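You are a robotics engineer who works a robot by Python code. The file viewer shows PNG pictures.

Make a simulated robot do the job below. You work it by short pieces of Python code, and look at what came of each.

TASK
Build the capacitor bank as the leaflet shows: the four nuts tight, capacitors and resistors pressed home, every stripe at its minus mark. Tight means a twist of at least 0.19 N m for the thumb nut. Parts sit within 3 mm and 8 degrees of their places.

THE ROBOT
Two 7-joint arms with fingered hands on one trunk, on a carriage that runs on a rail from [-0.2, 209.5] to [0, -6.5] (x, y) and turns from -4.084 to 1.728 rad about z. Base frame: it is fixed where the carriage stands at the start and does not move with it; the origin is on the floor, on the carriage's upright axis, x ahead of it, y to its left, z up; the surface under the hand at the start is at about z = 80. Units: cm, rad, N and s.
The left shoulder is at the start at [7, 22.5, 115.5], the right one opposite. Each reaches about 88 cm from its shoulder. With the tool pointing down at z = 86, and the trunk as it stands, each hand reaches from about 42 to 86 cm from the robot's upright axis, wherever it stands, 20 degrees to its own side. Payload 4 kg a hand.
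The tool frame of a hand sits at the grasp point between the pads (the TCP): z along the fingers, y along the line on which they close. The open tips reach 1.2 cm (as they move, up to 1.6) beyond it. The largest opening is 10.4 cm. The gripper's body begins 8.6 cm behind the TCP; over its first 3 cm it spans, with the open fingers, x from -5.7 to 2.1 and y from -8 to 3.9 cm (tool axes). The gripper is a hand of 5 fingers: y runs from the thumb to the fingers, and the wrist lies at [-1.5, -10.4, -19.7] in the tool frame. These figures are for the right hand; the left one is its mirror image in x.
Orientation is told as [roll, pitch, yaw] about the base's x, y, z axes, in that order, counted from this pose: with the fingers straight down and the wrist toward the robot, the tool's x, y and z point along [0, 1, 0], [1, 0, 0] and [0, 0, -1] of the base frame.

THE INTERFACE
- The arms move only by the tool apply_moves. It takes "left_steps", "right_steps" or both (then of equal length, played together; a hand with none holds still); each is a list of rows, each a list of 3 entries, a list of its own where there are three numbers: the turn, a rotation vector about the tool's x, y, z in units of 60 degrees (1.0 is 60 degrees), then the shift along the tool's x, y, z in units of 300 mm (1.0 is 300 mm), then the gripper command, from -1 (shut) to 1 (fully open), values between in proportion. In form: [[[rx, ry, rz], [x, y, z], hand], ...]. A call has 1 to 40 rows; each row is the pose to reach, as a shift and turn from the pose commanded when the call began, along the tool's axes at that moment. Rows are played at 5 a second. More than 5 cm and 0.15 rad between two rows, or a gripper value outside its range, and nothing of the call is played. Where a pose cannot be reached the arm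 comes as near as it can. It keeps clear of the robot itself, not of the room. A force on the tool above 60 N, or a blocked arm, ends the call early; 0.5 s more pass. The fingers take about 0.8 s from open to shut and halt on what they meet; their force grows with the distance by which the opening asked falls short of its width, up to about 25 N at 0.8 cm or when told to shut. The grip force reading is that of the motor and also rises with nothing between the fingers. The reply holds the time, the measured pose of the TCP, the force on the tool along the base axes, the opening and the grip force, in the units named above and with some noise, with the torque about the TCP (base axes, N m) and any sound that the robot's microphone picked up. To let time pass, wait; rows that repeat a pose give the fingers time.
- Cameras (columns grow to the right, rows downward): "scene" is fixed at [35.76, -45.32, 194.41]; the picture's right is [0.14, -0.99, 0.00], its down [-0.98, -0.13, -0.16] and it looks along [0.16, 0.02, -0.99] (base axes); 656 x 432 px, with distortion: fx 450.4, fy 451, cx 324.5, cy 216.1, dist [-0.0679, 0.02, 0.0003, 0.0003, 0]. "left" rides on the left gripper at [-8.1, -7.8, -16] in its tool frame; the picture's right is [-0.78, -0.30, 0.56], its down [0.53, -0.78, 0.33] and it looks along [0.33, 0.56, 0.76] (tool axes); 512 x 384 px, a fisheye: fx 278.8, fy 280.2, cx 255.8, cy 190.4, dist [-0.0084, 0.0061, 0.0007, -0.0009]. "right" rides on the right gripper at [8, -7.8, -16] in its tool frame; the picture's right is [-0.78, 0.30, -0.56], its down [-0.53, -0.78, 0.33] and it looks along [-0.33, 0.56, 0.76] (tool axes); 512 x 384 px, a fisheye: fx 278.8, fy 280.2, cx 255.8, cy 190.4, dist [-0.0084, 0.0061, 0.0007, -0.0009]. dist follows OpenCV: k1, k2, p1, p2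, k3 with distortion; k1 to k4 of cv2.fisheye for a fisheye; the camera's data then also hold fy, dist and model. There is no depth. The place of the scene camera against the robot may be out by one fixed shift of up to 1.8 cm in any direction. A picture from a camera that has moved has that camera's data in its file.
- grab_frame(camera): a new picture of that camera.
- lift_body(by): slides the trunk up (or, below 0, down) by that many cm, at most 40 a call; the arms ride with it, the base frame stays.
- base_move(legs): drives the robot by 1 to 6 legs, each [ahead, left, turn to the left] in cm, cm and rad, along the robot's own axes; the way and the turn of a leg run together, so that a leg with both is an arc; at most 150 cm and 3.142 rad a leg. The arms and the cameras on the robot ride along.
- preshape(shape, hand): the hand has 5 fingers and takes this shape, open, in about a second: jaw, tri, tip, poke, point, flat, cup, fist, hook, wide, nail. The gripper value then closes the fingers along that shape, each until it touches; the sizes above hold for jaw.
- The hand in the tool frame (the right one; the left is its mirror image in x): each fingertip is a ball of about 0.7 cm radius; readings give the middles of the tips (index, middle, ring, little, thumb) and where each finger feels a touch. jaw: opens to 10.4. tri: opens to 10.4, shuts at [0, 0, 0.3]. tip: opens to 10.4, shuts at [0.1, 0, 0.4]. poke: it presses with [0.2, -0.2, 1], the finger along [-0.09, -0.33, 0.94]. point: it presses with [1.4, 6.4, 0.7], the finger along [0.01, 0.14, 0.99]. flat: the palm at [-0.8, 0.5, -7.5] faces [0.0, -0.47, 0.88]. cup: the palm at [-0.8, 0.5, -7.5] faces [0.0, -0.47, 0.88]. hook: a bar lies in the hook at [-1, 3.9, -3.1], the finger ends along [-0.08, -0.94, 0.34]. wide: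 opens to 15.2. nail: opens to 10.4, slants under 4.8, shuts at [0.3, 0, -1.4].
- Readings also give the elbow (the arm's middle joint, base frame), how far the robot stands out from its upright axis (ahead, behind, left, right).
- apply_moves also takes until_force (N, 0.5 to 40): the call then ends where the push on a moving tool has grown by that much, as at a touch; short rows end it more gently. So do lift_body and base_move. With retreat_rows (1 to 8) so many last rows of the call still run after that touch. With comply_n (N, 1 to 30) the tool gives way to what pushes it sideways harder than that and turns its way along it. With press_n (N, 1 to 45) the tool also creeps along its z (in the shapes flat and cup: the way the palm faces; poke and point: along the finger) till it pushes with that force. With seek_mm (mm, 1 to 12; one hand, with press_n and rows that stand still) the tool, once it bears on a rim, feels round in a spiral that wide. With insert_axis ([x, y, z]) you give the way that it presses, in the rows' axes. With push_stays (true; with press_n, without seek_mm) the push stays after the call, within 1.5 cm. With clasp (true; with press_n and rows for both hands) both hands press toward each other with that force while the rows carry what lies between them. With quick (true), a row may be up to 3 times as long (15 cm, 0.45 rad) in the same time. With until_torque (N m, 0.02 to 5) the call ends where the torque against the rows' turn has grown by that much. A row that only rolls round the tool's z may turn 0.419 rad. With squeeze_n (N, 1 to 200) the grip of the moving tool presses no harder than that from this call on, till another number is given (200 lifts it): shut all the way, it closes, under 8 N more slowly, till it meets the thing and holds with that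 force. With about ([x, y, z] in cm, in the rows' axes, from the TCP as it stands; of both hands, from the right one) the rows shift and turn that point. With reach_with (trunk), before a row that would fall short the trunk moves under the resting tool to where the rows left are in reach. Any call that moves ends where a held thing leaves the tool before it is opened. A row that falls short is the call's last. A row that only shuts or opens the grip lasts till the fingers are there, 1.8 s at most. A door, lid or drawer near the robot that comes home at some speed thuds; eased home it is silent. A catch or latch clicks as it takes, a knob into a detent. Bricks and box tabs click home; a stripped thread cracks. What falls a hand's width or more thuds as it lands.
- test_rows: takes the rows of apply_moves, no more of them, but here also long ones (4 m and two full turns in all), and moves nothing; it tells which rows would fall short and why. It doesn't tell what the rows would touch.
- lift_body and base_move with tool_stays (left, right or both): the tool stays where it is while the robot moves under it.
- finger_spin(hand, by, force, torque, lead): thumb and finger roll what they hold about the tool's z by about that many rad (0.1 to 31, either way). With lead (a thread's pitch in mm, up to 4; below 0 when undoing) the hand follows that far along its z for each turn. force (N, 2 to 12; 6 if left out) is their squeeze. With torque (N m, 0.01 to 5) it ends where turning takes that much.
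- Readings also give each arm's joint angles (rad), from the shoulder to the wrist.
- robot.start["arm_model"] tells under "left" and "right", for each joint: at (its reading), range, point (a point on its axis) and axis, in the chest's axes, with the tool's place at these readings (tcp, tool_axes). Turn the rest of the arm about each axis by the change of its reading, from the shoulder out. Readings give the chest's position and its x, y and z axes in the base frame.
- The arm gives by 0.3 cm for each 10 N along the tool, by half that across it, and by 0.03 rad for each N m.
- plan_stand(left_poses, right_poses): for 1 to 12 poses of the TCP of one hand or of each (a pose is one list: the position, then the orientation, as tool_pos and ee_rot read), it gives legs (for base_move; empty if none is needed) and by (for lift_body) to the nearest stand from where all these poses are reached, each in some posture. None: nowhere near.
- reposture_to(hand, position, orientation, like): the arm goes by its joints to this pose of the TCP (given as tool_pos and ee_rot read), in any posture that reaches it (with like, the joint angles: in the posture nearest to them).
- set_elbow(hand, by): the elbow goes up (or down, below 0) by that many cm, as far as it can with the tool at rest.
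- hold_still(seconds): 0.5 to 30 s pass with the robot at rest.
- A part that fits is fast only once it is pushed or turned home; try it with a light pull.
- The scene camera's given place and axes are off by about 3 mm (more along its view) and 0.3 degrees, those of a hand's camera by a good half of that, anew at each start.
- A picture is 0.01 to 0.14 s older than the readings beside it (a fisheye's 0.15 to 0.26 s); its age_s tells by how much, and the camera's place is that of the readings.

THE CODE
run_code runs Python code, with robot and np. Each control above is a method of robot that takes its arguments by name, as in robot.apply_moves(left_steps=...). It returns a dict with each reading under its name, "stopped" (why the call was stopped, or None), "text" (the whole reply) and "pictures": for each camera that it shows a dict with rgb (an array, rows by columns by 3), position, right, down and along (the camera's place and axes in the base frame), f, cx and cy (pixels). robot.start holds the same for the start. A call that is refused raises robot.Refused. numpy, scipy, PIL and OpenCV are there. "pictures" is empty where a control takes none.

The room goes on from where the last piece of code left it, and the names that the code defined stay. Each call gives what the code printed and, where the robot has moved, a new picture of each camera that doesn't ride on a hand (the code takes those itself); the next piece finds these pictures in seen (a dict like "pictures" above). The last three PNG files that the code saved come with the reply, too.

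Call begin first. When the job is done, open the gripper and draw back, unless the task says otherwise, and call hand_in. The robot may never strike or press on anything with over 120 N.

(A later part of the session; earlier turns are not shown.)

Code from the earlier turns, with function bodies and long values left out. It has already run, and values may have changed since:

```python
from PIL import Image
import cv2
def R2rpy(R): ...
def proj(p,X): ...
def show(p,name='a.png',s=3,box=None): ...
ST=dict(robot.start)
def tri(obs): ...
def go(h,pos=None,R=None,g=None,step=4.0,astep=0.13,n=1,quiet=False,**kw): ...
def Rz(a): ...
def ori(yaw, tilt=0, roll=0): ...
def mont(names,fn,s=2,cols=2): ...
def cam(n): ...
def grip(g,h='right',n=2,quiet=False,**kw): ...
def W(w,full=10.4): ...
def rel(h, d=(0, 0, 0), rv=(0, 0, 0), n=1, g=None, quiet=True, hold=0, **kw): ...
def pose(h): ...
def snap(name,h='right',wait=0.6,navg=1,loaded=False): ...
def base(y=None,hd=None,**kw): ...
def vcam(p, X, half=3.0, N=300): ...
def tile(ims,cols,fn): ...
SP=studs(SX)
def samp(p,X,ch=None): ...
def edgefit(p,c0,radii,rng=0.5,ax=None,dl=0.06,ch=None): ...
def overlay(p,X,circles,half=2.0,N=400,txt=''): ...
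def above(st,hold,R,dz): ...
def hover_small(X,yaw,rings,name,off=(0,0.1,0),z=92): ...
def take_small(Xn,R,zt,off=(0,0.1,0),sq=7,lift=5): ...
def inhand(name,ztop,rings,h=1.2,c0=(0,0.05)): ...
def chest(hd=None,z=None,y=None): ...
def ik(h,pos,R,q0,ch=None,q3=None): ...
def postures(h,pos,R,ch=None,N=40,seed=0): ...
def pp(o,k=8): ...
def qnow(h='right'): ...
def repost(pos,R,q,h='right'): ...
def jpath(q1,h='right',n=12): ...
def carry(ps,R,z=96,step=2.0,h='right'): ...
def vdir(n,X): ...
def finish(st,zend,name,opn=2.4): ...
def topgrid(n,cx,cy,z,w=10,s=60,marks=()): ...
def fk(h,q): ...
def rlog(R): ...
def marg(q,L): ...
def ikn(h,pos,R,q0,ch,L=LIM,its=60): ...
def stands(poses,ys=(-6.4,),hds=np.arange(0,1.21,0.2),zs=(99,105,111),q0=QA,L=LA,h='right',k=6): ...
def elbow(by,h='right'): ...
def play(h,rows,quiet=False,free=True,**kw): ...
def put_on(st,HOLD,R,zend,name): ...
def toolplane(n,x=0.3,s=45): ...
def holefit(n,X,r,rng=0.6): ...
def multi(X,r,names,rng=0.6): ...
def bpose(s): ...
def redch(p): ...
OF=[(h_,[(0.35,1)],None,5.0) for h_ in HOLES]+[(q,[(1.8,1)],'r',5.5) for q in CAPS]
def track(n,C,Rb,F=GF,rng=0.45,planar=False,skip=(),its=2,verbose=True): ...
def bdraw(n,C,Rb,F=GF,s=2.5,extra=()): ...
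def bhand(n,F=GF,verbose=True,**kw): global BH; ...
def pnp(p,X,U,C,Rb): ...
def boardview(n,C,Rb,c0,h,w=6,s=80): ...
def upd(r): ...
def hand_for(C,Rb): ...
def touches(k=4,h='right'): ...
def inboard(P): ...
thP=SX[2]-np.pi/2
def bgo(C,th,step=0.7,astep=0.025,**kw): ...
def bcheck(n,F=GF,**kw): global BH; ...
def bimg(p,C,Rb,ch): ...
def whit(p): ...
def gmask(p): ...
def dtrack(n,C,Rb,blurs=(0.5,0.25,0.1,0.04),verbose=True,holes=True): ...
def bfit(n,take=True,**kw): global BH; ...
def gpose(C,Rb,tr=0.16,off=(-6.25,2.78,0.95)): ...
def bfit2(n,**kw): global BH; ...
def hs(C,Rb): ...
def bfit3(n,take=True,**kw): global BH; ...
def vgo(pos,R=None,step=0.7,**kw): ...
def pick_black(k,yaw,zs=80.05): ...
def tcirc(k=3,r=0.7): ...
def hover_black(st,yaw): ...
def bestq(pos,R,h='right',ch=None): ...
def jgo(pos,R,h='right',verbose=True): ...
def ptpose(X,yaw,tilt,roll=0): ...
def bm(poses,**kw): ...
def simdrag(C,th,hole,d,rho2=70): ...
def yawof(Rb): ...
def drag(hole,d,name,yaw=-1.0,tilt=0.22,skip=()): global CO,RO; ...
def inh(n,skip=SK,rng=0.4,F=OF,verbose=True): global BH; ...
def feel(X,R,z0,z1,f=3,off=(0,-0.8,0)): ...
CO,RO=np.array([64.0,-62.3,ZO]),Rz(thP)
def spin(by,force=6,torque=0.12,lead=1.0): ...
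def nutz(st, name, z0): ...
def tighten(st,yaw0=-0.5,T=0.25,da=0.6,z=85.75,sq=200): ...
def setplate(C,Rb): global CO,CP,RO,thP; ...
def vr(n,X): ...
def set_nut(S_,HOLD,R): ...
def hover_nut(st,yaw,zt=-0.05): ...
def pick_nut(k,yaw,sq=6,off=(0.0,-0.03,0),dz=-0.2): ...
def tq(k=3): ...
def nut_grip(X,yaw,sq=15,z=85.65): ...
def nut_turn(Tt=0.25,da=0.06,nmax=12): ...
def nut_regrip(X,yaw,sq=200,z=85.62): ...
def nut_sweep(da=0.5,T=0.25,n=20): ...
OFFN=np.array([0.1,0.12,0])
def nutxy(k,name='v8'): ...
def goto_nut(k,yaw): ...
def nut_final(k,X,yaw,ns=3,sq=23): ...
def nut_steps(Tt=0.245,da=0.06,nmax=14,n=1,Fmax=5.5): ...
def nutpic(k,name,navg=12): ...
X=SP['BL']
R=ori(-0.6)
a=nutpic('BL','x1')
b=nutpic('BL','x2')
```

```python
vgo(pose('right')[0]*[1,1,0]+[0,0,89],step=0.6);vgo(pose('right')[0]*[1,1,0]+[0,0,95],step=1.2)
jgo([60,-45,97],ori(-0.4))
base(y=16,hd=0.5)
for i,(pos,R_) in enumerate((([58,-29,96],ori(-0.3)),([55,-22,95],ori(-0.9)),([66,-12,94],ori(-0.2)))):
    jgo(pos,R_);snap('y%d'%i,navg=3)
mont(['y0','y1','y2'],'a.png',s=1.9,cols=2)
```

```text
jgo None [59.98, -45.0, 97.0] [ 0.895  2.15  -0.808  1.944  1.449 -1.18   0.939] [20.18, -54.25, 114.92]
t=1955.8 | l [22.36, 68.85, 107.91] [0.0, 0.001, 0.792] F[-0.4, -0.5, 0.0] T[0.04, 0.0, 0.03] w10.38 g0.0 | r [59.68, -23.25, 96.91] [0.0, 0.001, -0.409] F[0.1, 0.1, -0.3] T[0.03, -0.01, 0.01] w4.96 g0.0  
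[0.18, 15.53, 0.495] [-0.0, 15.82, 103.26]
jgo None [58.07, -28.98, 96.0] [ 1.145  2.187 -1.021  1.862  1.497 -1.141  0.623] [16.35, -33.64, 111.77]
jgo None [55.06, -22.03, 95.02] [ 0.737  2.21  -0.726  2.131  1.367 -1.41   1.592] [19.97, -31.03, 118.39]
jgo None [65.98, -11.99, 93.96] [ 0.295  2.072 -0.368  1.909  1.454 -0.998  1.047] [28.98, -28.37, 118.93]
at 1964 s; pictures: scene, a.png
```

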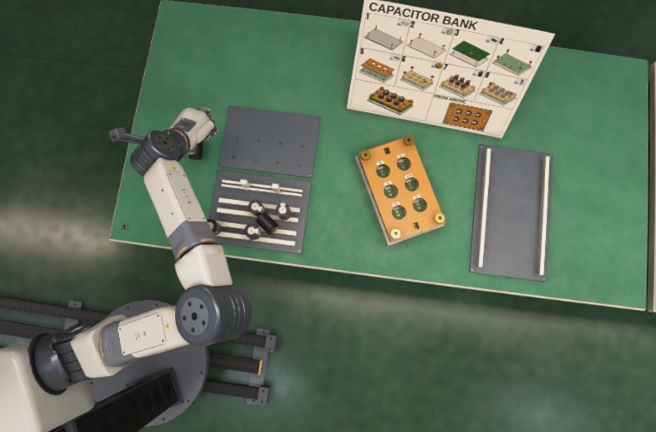

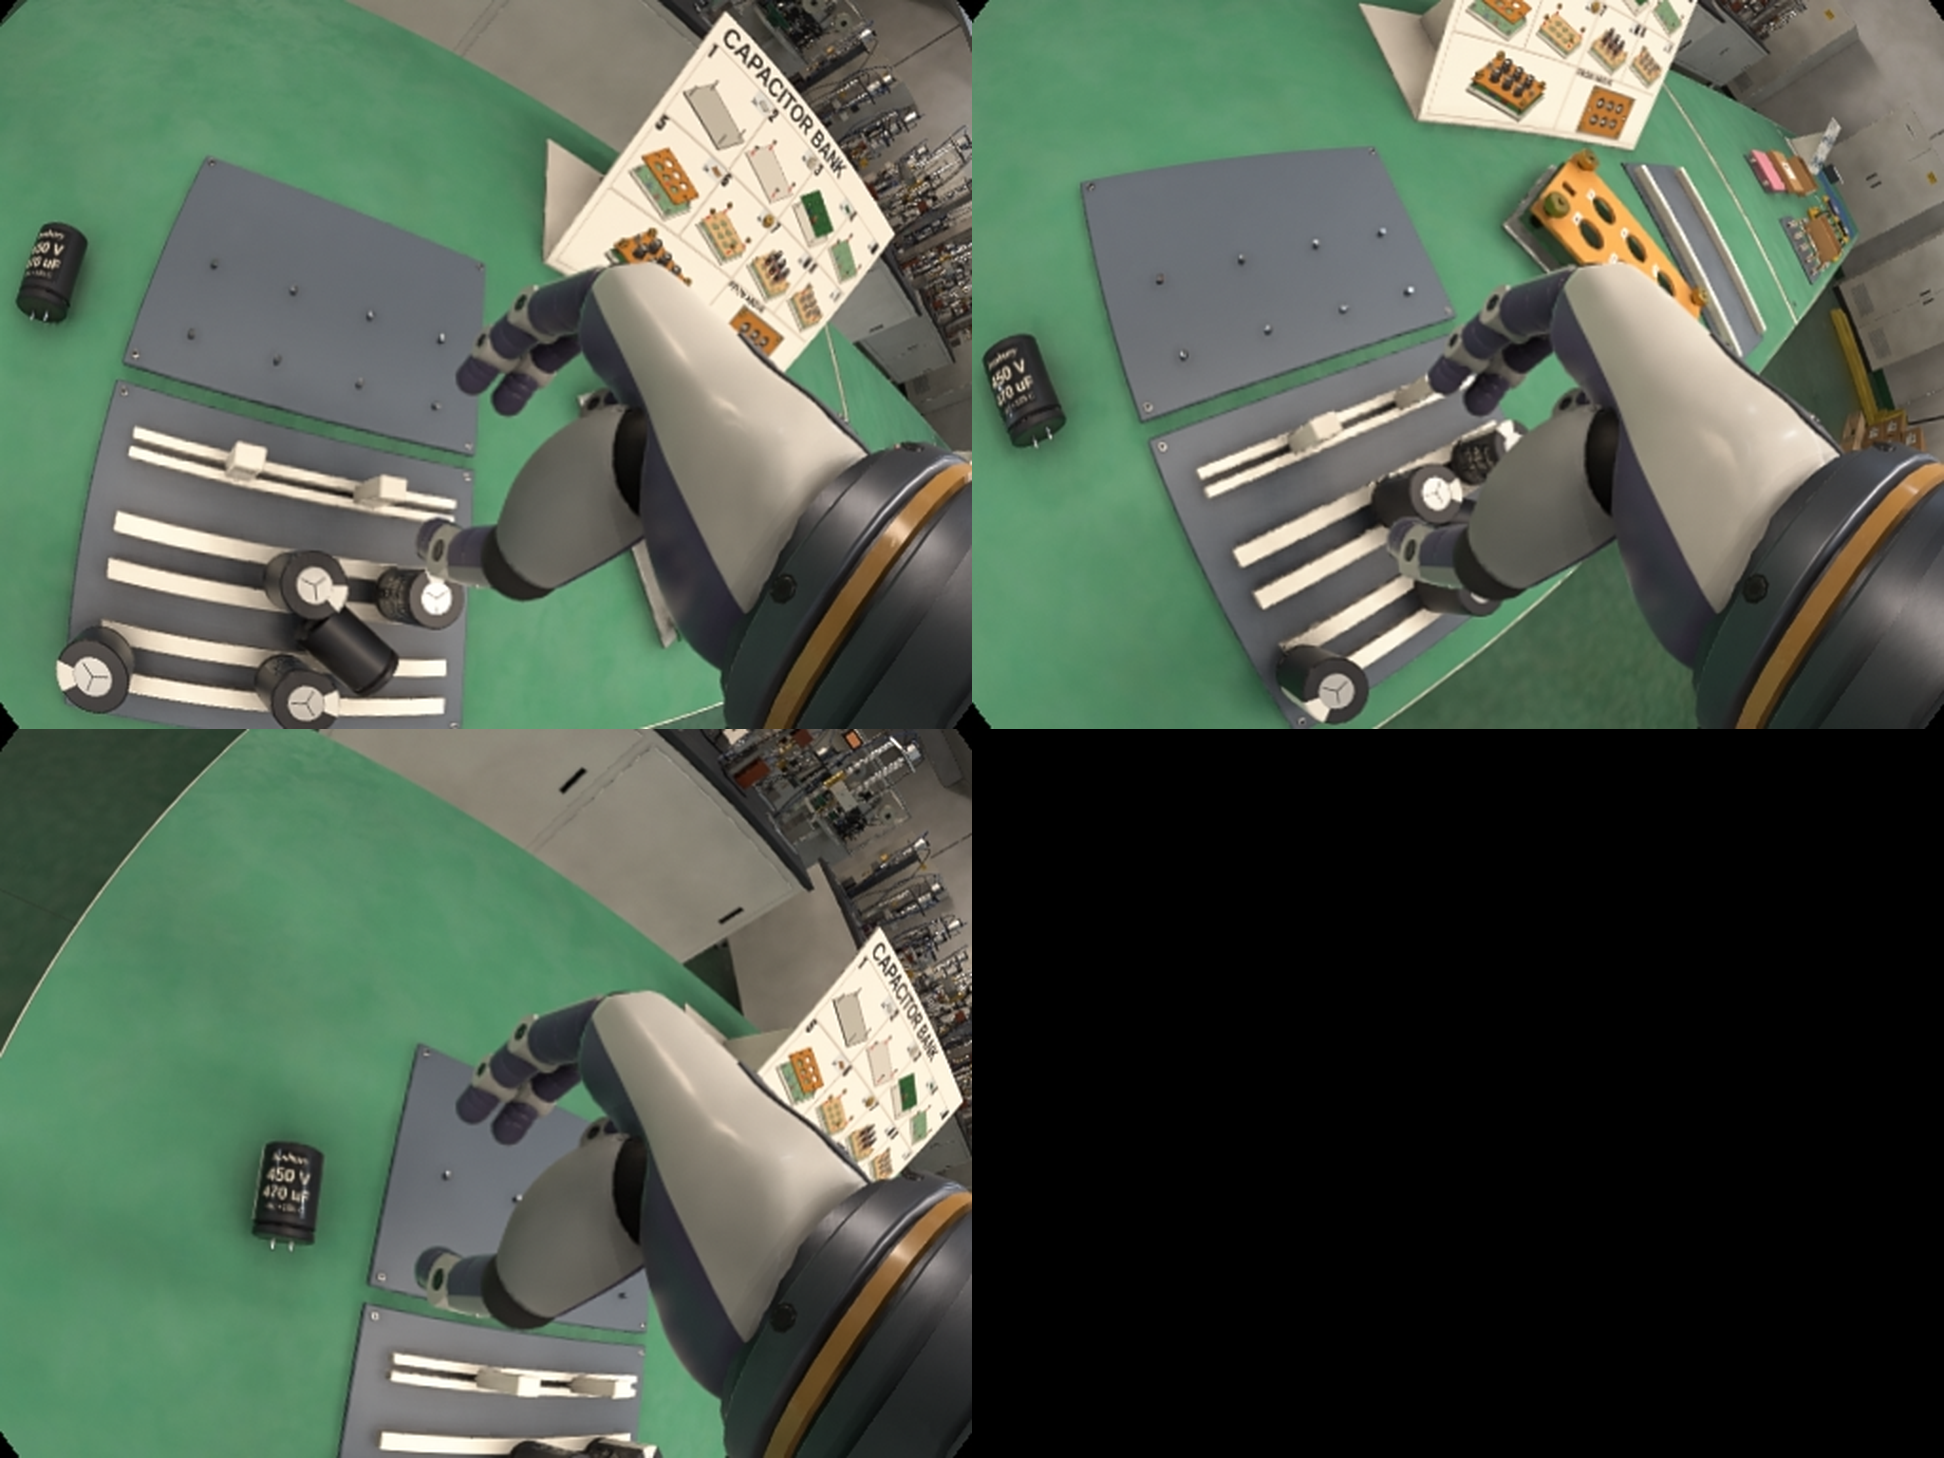

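```python
base(y=24,hd=0.35)
for i,(pos,R_) in enumerate((([52,-34,96],ori(-0.6)),([50,-24,96],ori(-0.9)),([56,-36,95],ori(-0.5,0.0,0.0)))):
    try: jgo(pos,R_);snap('y%d'%(i+3),navg=3)
    except Exception as e: print(i,e)
tile([topgrid('y3',51,-26,86.35,w=24,s=40),topgrid('y4',51,-26,86.35,w=24,s=40)],2,'a.png')
show(cam('y3'),'b.png',3)
```

```text
t=1966.2 | l [29.74, 73.65, 107.86] [0.0, 0.002, 0.646] F[0.3, 0.5, 0.4] T[0.0, -0.01, 0.04] w10.38 g0.1 | r [61.38, -12.78, 93.97] [-0.006, 0.001, -0.35] F[0.0, 0.7, -0.1] T[0.02, 0.01, 0.0] w4.96 g0.1  
[0.43, 24.53, 0.356] [0.06, 24.27, 103.25]
jgo None [52.02, -33.89, 96.04] [ 1.042  2.161 -1.005  1.695  1.491 -1.11   0.658] [10.61, -26.8, 113.1]
jgo None [50.0, -24.14, 96.1] [ 0.881  2.189 -0.815  2.035  1.358 -1.351  1.321] [11.5, -25.77, 115.61]
jgo None [56.01, -35.94, 94.98] [ 0.871  2.08  -0.951  1.504  1.621 -0.988  0.461] [14.63, -26.56, 113.85]
at 1975 s; pictures: scene, a.png, b.png
```

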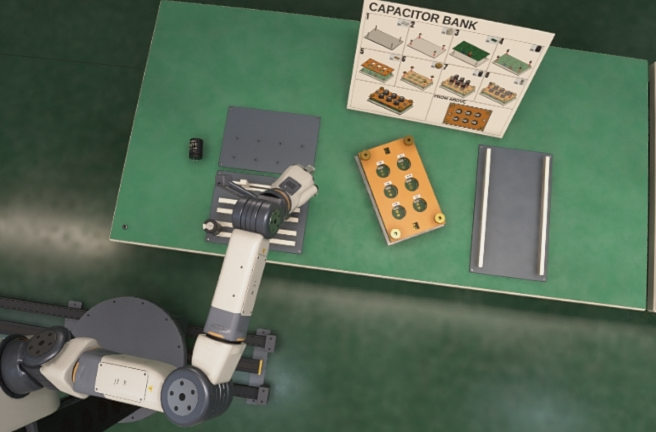

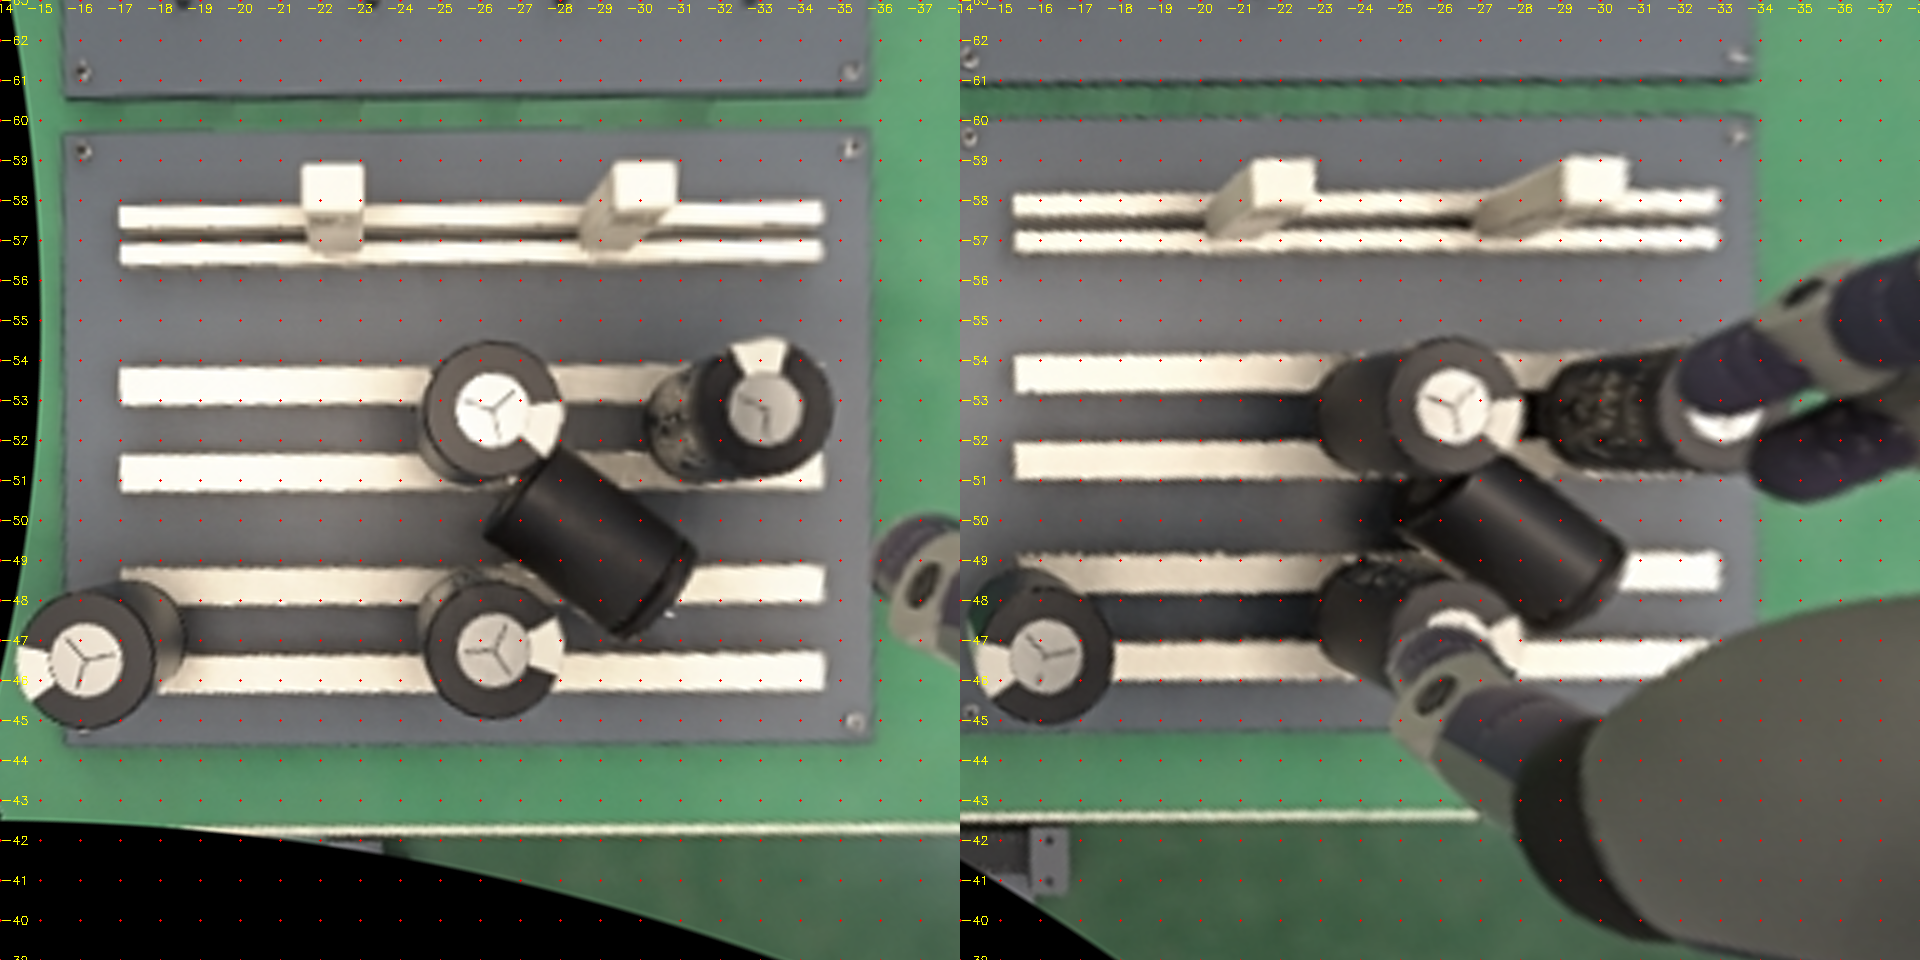

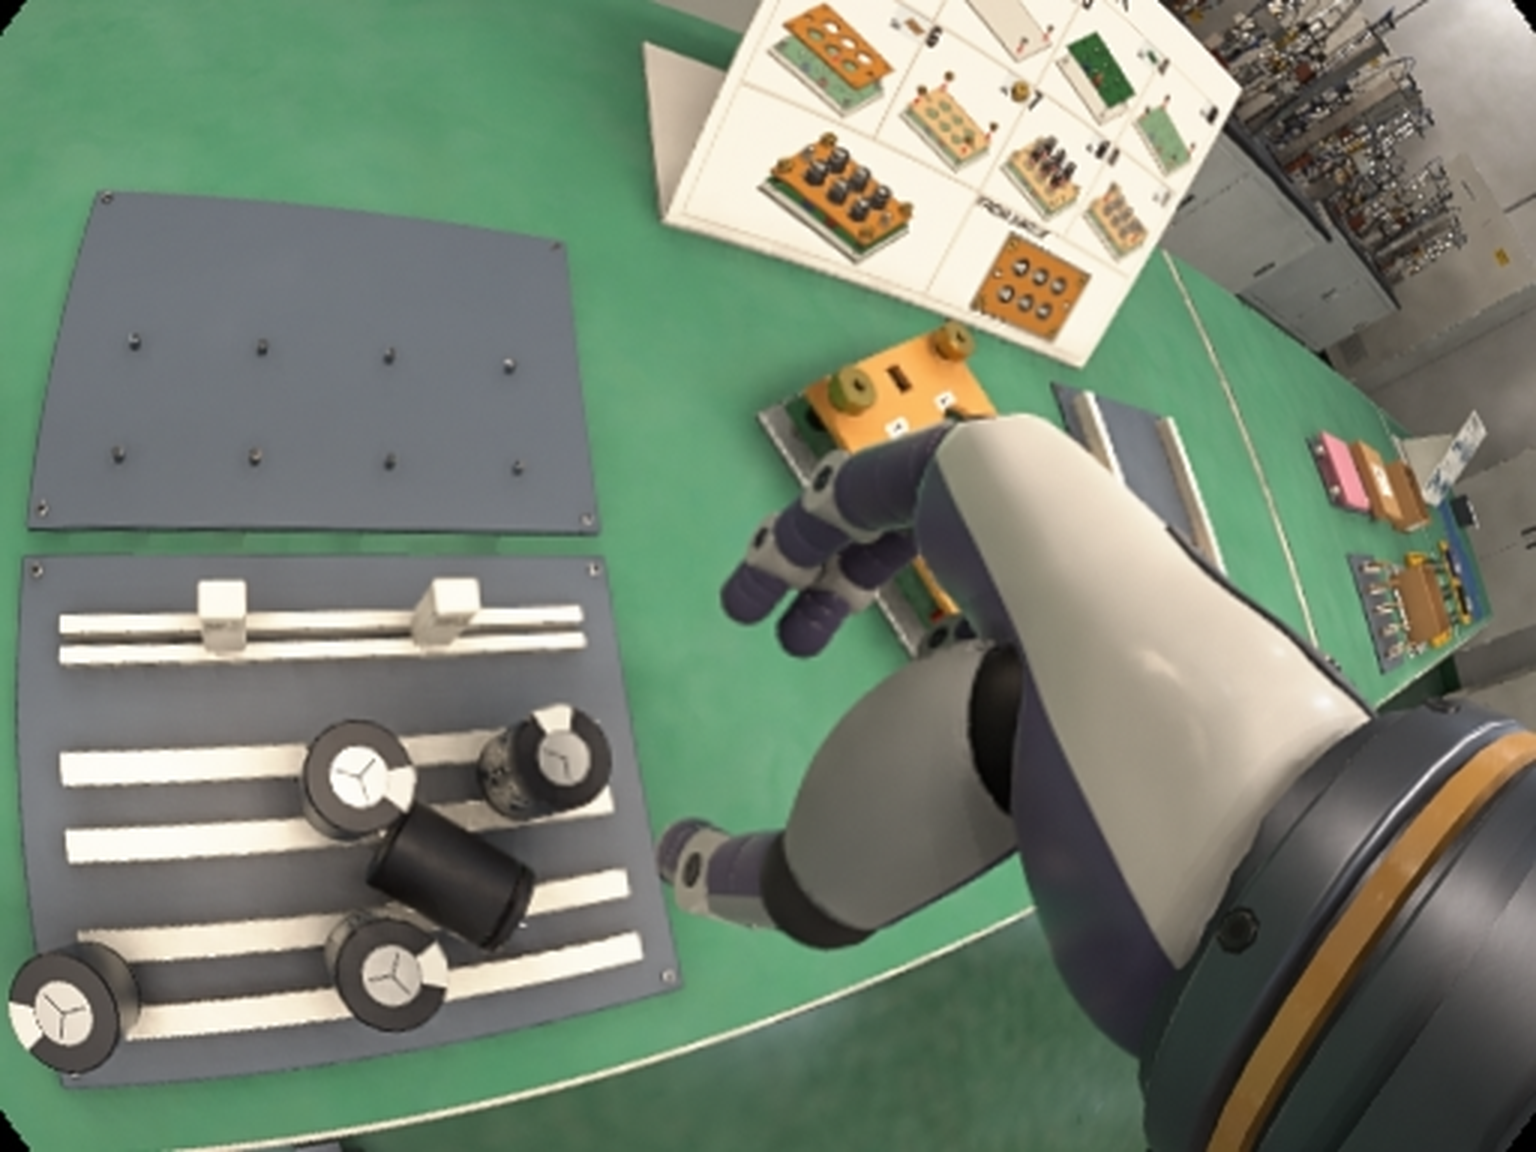

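```python
CR=[(0.9,-1),(1.74,0)]
def stripe(p,X,ax=None):
    t=np.linspace(-np.pi,np.pi,180,endpoint=False);a=np.array([1.,0,0]);b=np.array([0,1.,0])
    if ax is not None: a=a-ax*(a@ax);a/=np.linalg.norm(a);b=np.cross(ax,a)*np.sign(ax[2])
    v=np.mean([samp(p,X+r*(np.outer(np.cos(t),a)+np.outer(np.sin(t),b))) for r in (1.15,1.3,1.45)],0)
    k=np.r_[np.ones(21)];vv=np.convolve(np.r_[v[-10:],v,v[:10]],k,'valid');i=np.argmax(vv);d=(t-t[i]+np.pi)%(2*np.pi)-np.pi
    hi=v[np.abs(d)<0.15].mean();lo=np.median(v[(np.abs(d)>0.5)&(np.abs(d)<0.9)]);w=np.clip((v-lo)/(hi-lo+1e-6),0,1)*(np.abs(d)<0.6);w=np.clip((w-0.3)/0.4,0,1)
    return float((t[i]+(w*d).sum()/w.sum()+np.pi)%(2*np.pi)-np.pi),float(w.sum()*2*np.pi/180),float(hi-lo)
CAPP={'cA':[52.75,-26.3,86.35],'cB':[52.8,-33.1,86.35],'cC':[46.75,-26.35,86.35],'cE':[46.55,-16.15,86.35]};CAPA={}
for k in CAPP:
    obs=[];an=[]
    for n in ('y0','y1','y3','y4','y5'):
        p=cam(n);uv=proj(p,np.array(CAPP[k]))
        if not(20<uv[0]<490 and 20<uv[1]<365): continue
        X,s=edgefit(p,CAPP[k],CR,0.5)
        a=stripe(p,X);print(k,n,X.round(2),round(s,1),np.round(a,2))
        if s>13: obs.append((p,proj(p,X)));an.append(a[0])
    if len(obs)>1: print('  ',tri(obs))
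base0=chest()
for yaw in (0.6,0.3,0,-1.5,-2.0,-2.4,-2.7):
    o=bm([([52.75,-26.3,86],ori(yaw)),([52.75,-26.3,94],ori(yaw))],ys=(-6.4,10,25,40),hds=(0.2,0.5,0.8),zs=(104,));o2=bm([([63,-62,86],ori(yaw)),([63,-62,94],ori(yaw))],hds=(0.0,0.25,0.5,0.75),zs=(104,))
    print(yaw,'rack m%.2f y%.0f hd%.1f'%o[:3],' board m%.2f y%.0f hd%.2f'%o2[:3])
```

```text
cA y0 [ 52.76 -26.35  86.35] 14.0 [ -1.87   0.84 152.16]
cA y1 [ 52.89 -26.32  86.35] 13.4 [ -1.89   0.83 148.28]
cA y3 [ 52.76 -26.31  86.35] 15.4 [ -1.88   0.85 149.9 ]
cA y4 [ 52.86 -26.31  86.35] 13.2 [ -1.88   0.83 139.9 ]
cA y5 [ 52.76 -26.33  86.35] 16.9 [ -1.88   0.85 151.71]
   (array([ 52.80623085, -26.34323878,  86.28897603]), [0.05, 0.08, 0.05, 0.06, 0.05])
cB y0 [ 52.78 -33.21  86.35] 12.5 [ 0.08  0.95 46.07]
cB y1 [ 52.92 -33.15  86.35] 4.9 [  0.08   0.9  161.67]
cB y3 [ 52.77 -33.11  86.35] 12.6 [  0.07   0.87 180.76]
cB y4 [ 52.83 -33.14  86.35] 6.9 [2.   1.05 4.46]
cB y5 [ 52.77 -33.1   86.35] 13.4 [  0.07   0.87 189.  ]
cC y1 [ 46.92 -26.23  86.35] 4.0 [-1.19  1.07 42.89]
cC y3 [ 46.74 -26.32  86.35] 14.6 [ -1.52   0.84 168.24]
cC y4 [ 46.85 -26.35  86.35] 6.4 [ -1.49   0.75 145.2 ]
cC y5 [ 46.77 -26.37  86.35] 14.3 [ -1.53   0.86 167.38]
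   (array([ 46.68833843, -26.37559576,  85.99538075]), [0.01, 0.01])
cE y0 [ 46.47 -16.28  86.35] 15.0 [  1.8    0.85 157.39]
cE y1 [ 46.64 -16.2   86.35] 13.0 [  1.8    0.87 168.45]
cE y3 [ 46.5  -16.18  86.35] 15.6 [  1.78   0.83 166.23]
cE y4 [ 46.61 -16.16  86.35] 13.1 [  1.8    0.86 153.9 ]
   (array([ 46.51590489, -16.20412312,  86.29362704]), [0.09, 0.04, 0.09])
0.6 rack m0.36 y10 hd0.2  board m0.44 y-6 hd0.75
0.3 rack m0.46 y40 hd0.5  board m0.35 y-6 hd0.50
0 rack m0.42 y25 hd0.2  board m0.42 y-6 hd0.50
-1.5 rack m0.45 y40 hd0.2  board m0.42 y-6 hd0.50
-2.0 rack m0.40 y40 hd0.2  board m0.40 y-6 hd0.50
-2.4 rack m0.43 y40 hd0.5  board m0.41 y-6 hd0.75
-2.7 rack m0.30 y40 hd0.5  board m0.19 y-6 hd0.75
at 1975 s; pictures: none, as the robot has not moved
```

```python
CAPP={'cA':np.array([52.8,-26.33,86.3]),'cB':np.array([52.79,-33.15,86.3]),'cC':np.array([46.77,-26.35,86.3]),'cE':np.array([46.53,-16.2,86.3])}
OFFC=np.array([0.0,0.08,0])
def pick_cap(k,yaw,sq=8,dz=-0.4,zup=96):
    global CAPH
    X=CAPP[k].copy();R=ori(yaw);off=R@OFFC
    grip(W(4.7),quiet=True)
    jgo([X[0],X[1],95],R);vgo([X[0]-off[0],X[1]-off[1],X[2]+3.0],R)
    snap('c1',navg=2);Xn,s=edgefit(cam('c1'),X,CR,0.4);a=stripe(cam('c1'),Xn);print(k,Xn.round(2),round(s,1),np.round(a,2))
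    im=overlay(cam('c1'),Xn,[(Xn,0.9),(Xn,1.74)],3.5,600)
    if s<8 or np.linalg.norm(Xn-X)>0.35: tile([im],1,'a.png');raise RuntimeError('not found')
    T0=Xn-off;vgo([T0[0],T0[1],X[2]+1.5],R,0.6);vgo([T0[0],T0[1],X[2]+dz],R,0.25,until_force=2.5)
    grip(W(3.3),n=2,quiet=True,squeeze_n=sq);grip(-1,n=3,squeeze_n=sq)
    if ST['right_finger_force']<2 or ST['right_gripper_width']<2.3: raise RuntimeError('no grip')
    vgo([T0[0],T0[1],X[2]+2],R,0.35,until_force=4);vgo([T0[0],T0[1],zup],R,1.0)
    CAPH=dict(zt=dz,rel=a[0]-yaw)
    return im
def capview(n,zt,tilt=(0,0),L=5.0,half=4.2,N=700,c0=(0,0.08),extra=()):
    p=cam(n);ax=p['tR'][:,2];Xh=p['tp']+p['tR']@np.array([c0[0],c0[1],zt]);Xh,s=edgefit(p,Xh,CR,0.4,ax=ax);t=p['tR'].T@(Xh-p['tp'])
    a=stripe(p,Xh);B=Xh+ax*L
    print('cap top in hand',t.round(2),round(s,1),'stripe',np.round(a,3),'rel',round(a[0]-R2rpy(p['tR'])[2],3),ST.get('right_touch'))
    im=overlay(p,Xh+ax*2.2,[(Xh,0.9),(Xh,1.74),(B,1.74,(0,0,255))]+list(extra),half,N)
    return t,a[0],im
im1=pick_cap('cB',-0.8)
snap('c2',navg=3);t,a,im2=capview('c2',-0.4,N=600);tile([im1,im2],2,'a.png')
```

```text
jgo None [52.91, -33.1, 94.84] [ 0.899  2.154 -0.956  1.738  1.403 -1.127  0.967] [12.36, -26.31, 115.15]
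cB [ 52.8  -33.17  86.3 ] 12.6 [  0.06   0.84 129.77]
w 2.9 f 7.8 [[0.91, 2.06, 0.41], [-0.88, 2.18, 0.39], [-2.53, -0.46, -6.45], [-3.58, -0.67, -6.88], [0.03, -2.06, 0.25]] [-0.2, -0.5, -0.2] {'right_touch': [[0.72, 1.75, 0.39], [-0.56, 1.77, 0.38], None, None, [-0.01, -1.55, 0.3]]}
cap top in hand [ 0.08  0.08 -0.4 ] 11.6 stripe [ 0.091  0.861 89.959] rel 0.888 [[0.73, 1.67, 0.36], [-0.61, 1.77, 0.42], None, None, [-0.07, -1.56, 0.36]]
at 1990 s; pictures: scene, a.png
```

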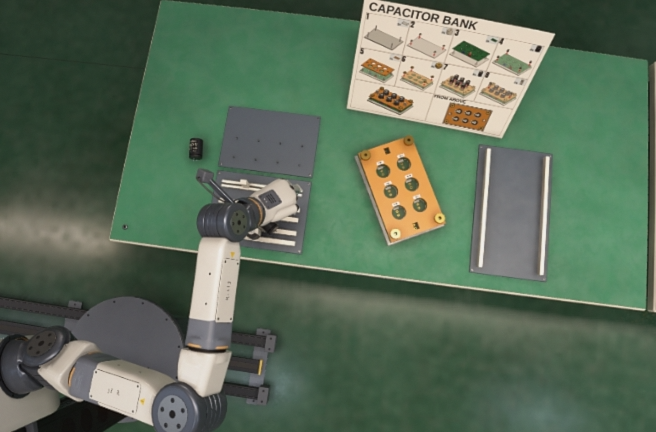

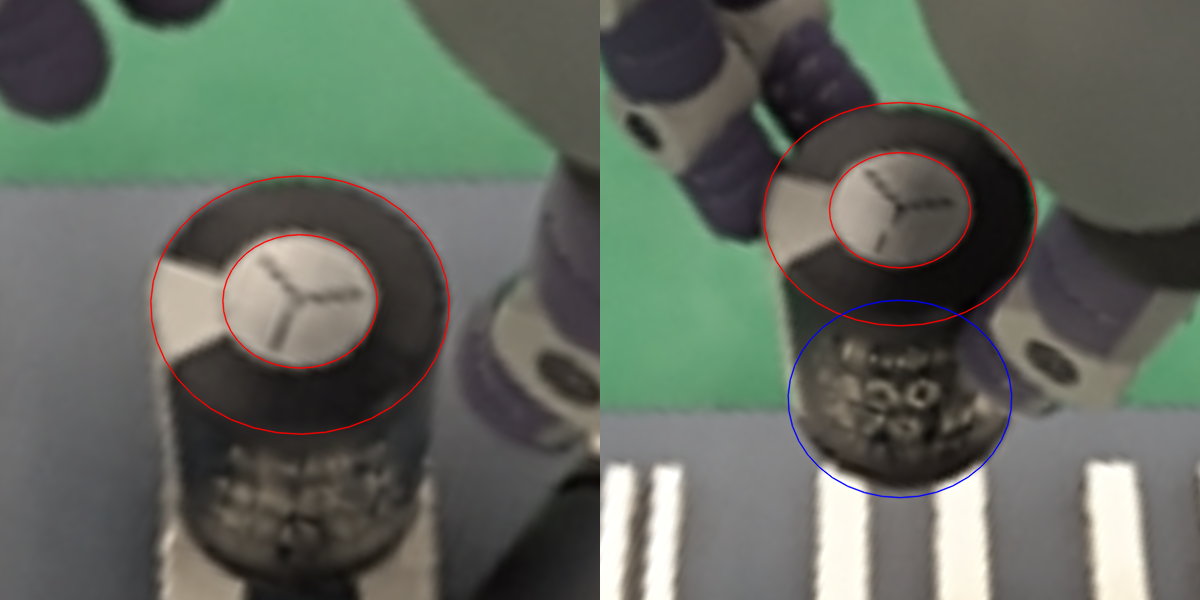

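```python
LC=4.9
def hole(a,b): return CO+RO@np.array([a,b,0.])
OFB=[(f,r_,c_,s_) for f,r_,c_,s_ in OF[4:]]
HI={(2.8,5.6):0,(2.8,0):1,(2.8,-5.6):2,(-2.8,5.6):3,(-2.8,0):4,(-2.8,-5.6):5}
def cap_pose(H,zbot,t,relang):
    R=ori(thP+np.pi/2-relang);return np.array([H[0],H[1],zbot])-R@(t+[0,0,LC]),R
base(y=-6.5,hd=0.5);print(ST['right_tool_pos'])
relang=0.88;t=np.array([0.08,0.08,-0.4])
ps,R=cap_pose(hole(2.8,0),91,t,relang);jgo(ps,R)
snap('c3',navg=3);C,Rb=track('c3',CO,RO,OFB,rng=0.4,planar=True)
Image.fromarray(bdraw('c3',C,Rb,OF)).save('a.png')
t,a,im2=capview('c3',-0.4,N=600)
```

```text
t=1993.5 | l [22.19, 46.57, 107.72] [0.0, 0.002, 0.791] F[-0.6, -0.2, 0.4] T[0.0, -0.02, 0.03] w10.38 g0.1 | r [60.45, -55.78, 96.03] [0.002, 0.002, -0.652] F[0.1, -0.7, -0.3] T[0.0, 0.01, -0.01] w2.87 g7.4  {'right_touch': [[0.71, 1.71, 0.32], [-0.59, 1.8, 0.4], None, None, [0.01, -1.61, 0.24]]}
[-0.17, -6.41, 0.501] [-0.04, -6.35, 103.27]
[60.49, -55.8, 96.0]
jgo None [63.73, -63.98, 95.51] [ 0.857  2.072 -0.977  1.33   1.696 -0.976  0.325] [22.16, -54.94, 113.68]
c3 C [ 62.55 -61.49  84.25] rpy [-0.     -0.     -1.1009] n 6 inl 6 med err 0.17 [0, 1, 2, 3]
cap top in hand [ 0.08  0.08 -0.4 ] 10.8 stripe [  0.493   0.865 130.278] rel 0.902 [[0.71, 1.73, 0.33], [-0.56, 1.84, 0.43], None, None, [0.03, -1.6, 0.34]]
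at 1997 s; pictures: scene, a.png
```

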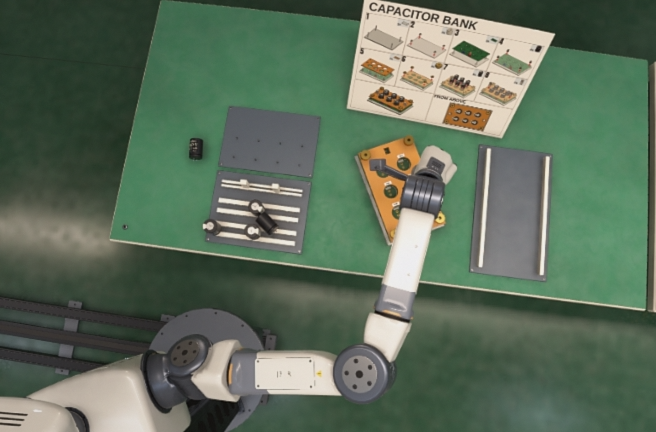

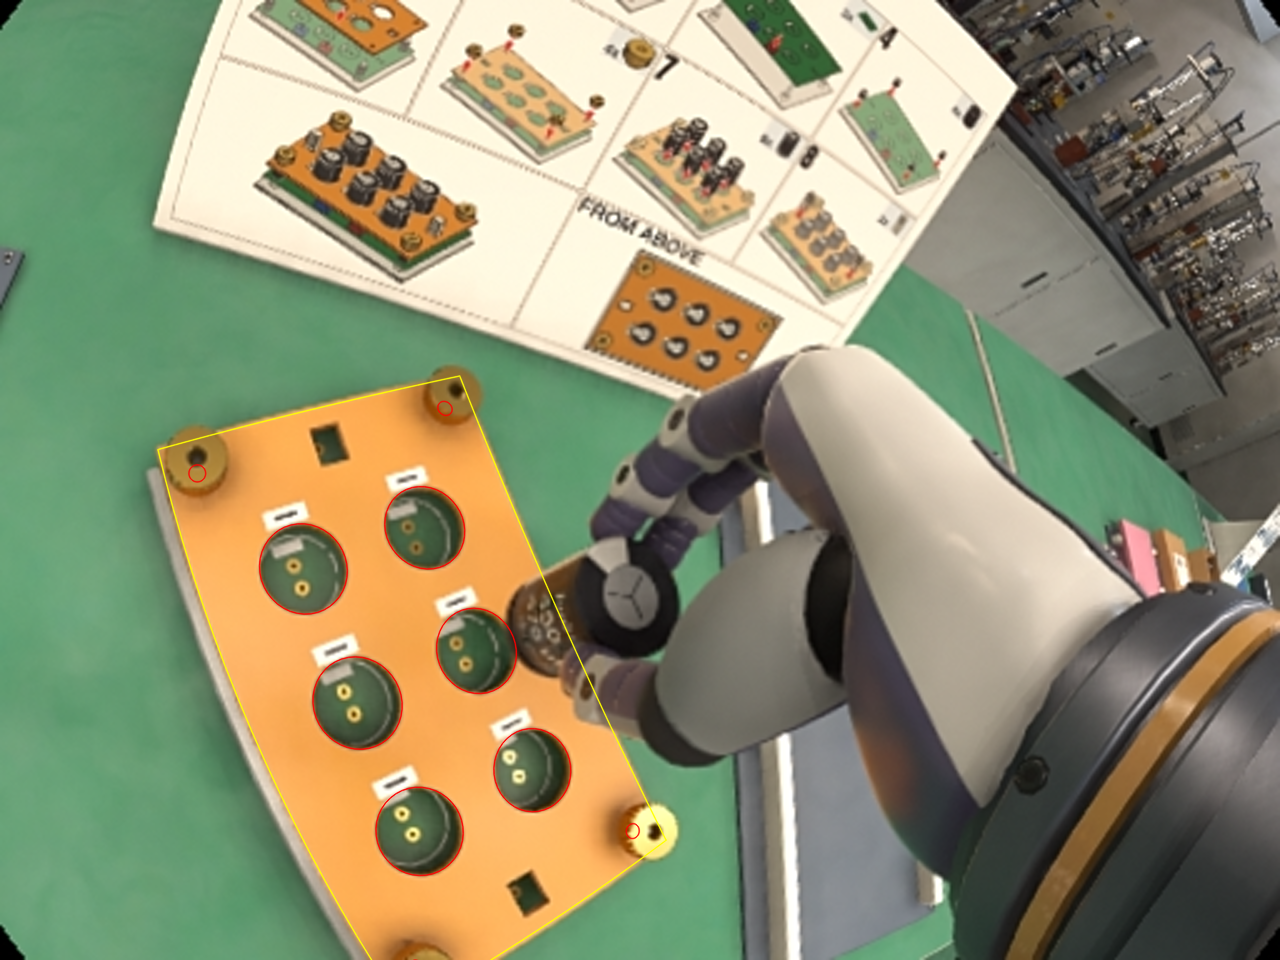

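```python
setplate(C,Rb);relang=0.885
H=hole(2.8,0)
ps,R=cap_pose(H,87,t,relang);vgo(ps,R,0.8)
ps,R=cap_pose(H,84.8,t,relang);vgo(ps,R,0.4,until_force=2.5)
snap('c4',navg=3);C,Rb=track('c4',CO,RO,OFB,rng=0.3,planar=True,skip=(1,));H2=C+Rb@[2.8,0,0];print('hole',H.round(2),H2.round(2))
t,a,im2=capview('c4',-0.4,L=LC,N=800,half=3.8,extra=[(H2,1.8,(0,255,0))]);tile([im2],1,'a.png')
p=cam('c4');print('foot-hole',(p['tp']+p['tR']@(t+[0,0,LC])-H2).round(2))
```

```text
c4 C [ 62.57 -61.5   84.25] rpy [ 0.     0.    -1.098] n 5 inl 5 med err 0.18 [0, 2, 3]
hole [ 63.82 -63.99  84.25] [ 63.84 -63.99  84.25]
cap top in hand [ 0.08  0.09 -0.4 ] 10.8 stripe [  0.482   0.864 124.151] rel 0.898 [[0.7, 1.75, 0.4], [-0.62, 1.82, 0.41], None, None, [0.05, -1.62, 0.25]]
foot-hole [0.01 0.07 0.48]
at 2000 s; pictures: scene, a.png
```

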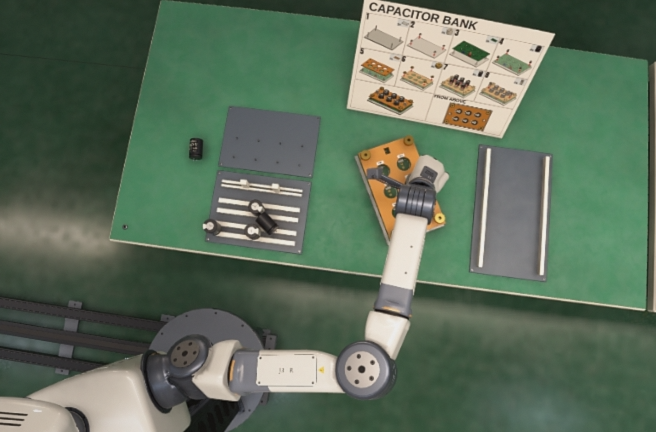

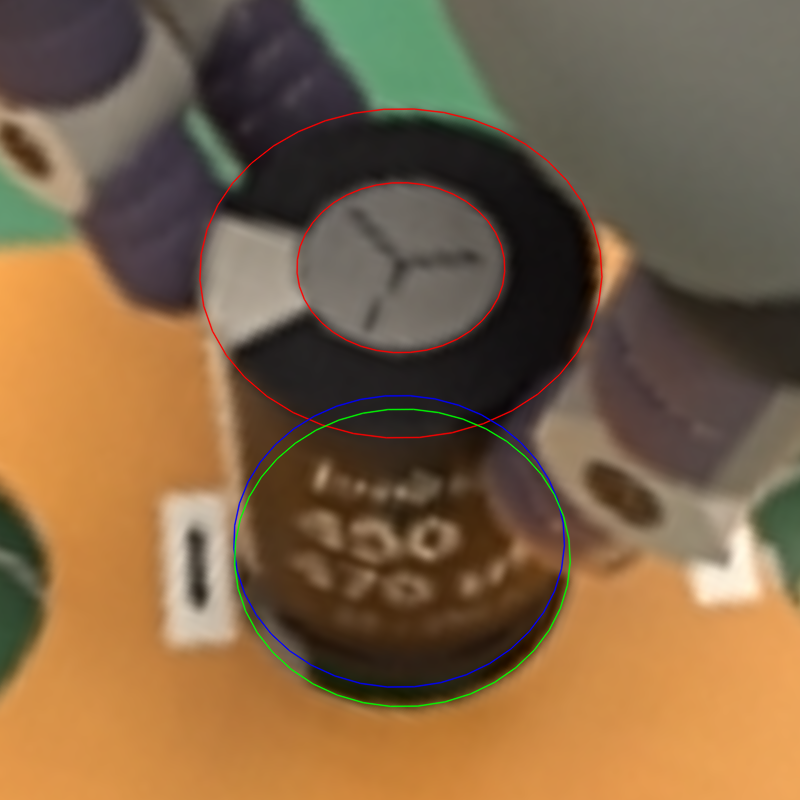

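```python
rel('right',(0,-0.03,0),n=1)
r=rel('right',(0,0,-1.3),n=16,until_force=2.5,quiet=False)
if not r['stopped']: r=rel('right',(0,0,-1.6),n=22,until_force=3,quiet=False)
snap('c5',navg=2,loaded=True);t2,a,im2=capview('c5',-0.4,L=LC,N=700,half=3.8,extra=[(H2,1.8,(0,255,0))]);tile([im2],1,'a.png')
print('top z',cam('c5')['tp'][2]+0.4)
```

```text
t=2004.8 | r [63.83, -64.08, 87.92] [0.005, -0.001, -0.416] F[0.9, -0.4, 0.4] T[-0.01, 0.02, -0.01] w2.37 g8.4  {'right_touch': [[0.79, 1.78, 0.41], [-0.52, 1.77, 0.88], None, None, [0.0, -1.56, 0.32]]}
t=2007.4 STOP: stopped in row 10 (right hand): the force on the tool changed by as much as was asked; the commanded pose now lies on the row's line, as far along as the tool got | r [63.69, -64.01, 87.61] [0.005, -0.001, -0.416] F[0.3, -0.1, 1.4] T[0.0, -0.01, 0.03] w2.28 g8.2  {'right_touch': [[0.84, 1.54, 0.39], [-0.61, 1.76, 0.88], None, None, [0.01, -1.56, 0.26]]}
cap top in hand [ 0.09  0.04 -0.4 ] 9.3 stripe [  0.463   0.841 107.11 ] rel 0.88 [[0.72, 1.67, 0.35], [-0.51, 1.85, 0.92], None, None, [0.01, -1.62, 0.3]]
top z 87.97175742452302
at 2008 s; pictures: scene, a.png
```

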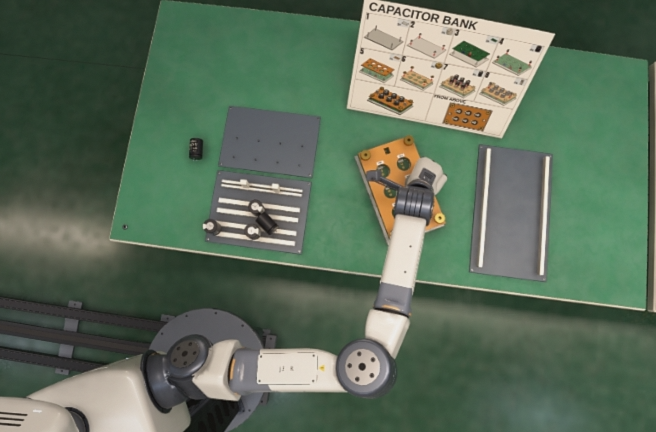

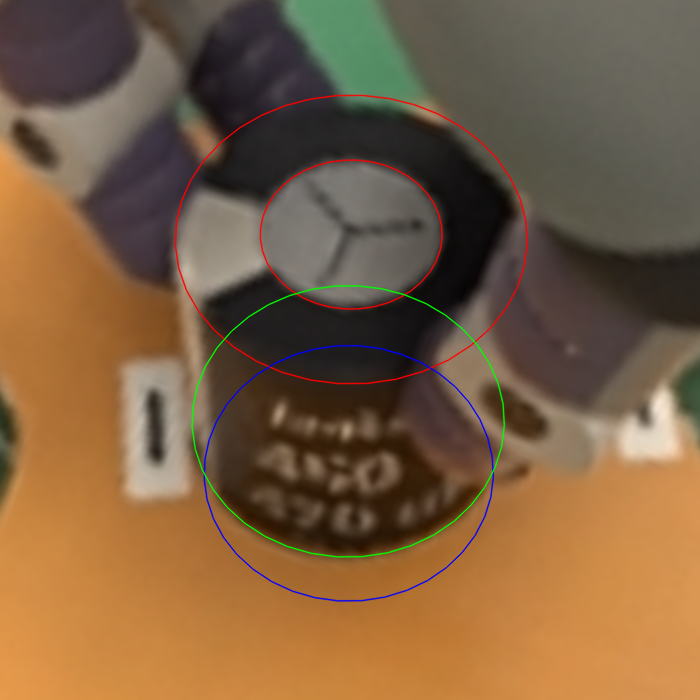

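```python
tile([topgrid('y2',66,-7.3,81.8,w=9,s=100),topgrid('y1',66,-7.3,81.8,w=9,s=100)],2,'a.png');print(cam('y2')['position'],cam('y1')['position'])
```

```text
[ 59.905773    -2.57231016 110.08744516] [ 56.40456074 -10.85725753 111.0166702 ]
at 2008 s; pictures: a.png
```

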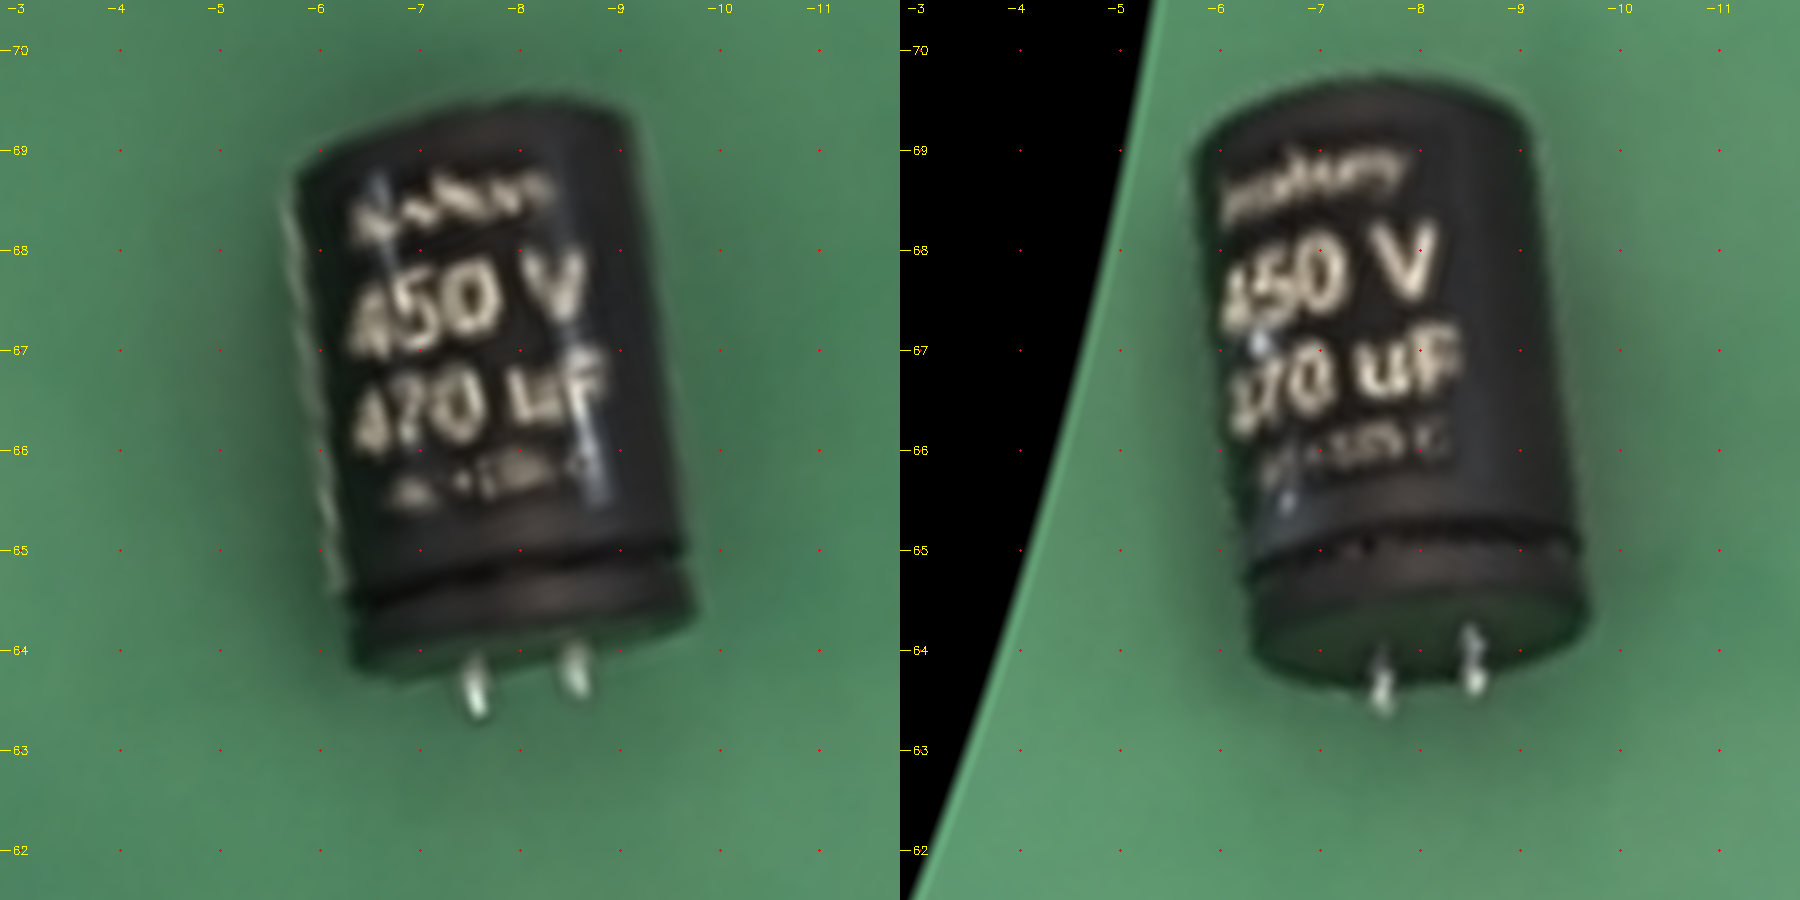

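```python
grip(W(4.1),n=3)
rel('right',(0,0,2.6),n=6,until_force=3)
def captop(H,name,z0=87.8,navg=2):
    snap(name,navg=navg);p=cam(name);X,s=edgefit(p,[H[0],H[1],z0],CR,0.7)
    d=X-p['position'];t_=((H[:2]-p['position'][:2])@d[:2])/(d[:2]@d[:2]);Y=p['position']+t_*d;a=stripe(p,X)
    print('cap top',Y.round(2),'off',(Y-H)[:2].round(2),round(s,1),'stripe err',round(a[0]-thP-np.pi/2,3),np.round(a[1:],1));return Y[2],overlay(p,[H[0],H[1],86],[(X,0.9),(X,1.74),(H,1.8,(0,255,0))],3.8,600)
z,im=captop(H2,'c6');tile([im],1,'a.png')
```

```text
w 4.09 f 0.1 [[0.94, 2.87, 0.39], [-0.77, 2.8, 0.35], [-2.51, -0.7, -5.53], [-3.64, -0.75, -6.22], [-0.03, -2.98, 0.31]] [0.3, 0.0, -0.1] {}
cap top [ 63.77 -64.02  88.37] off [-0.07 -0.03] 10.7 stripe err -0.002 [  0.8 134.1]
at 2012 s; pictures: scene, a.png
```

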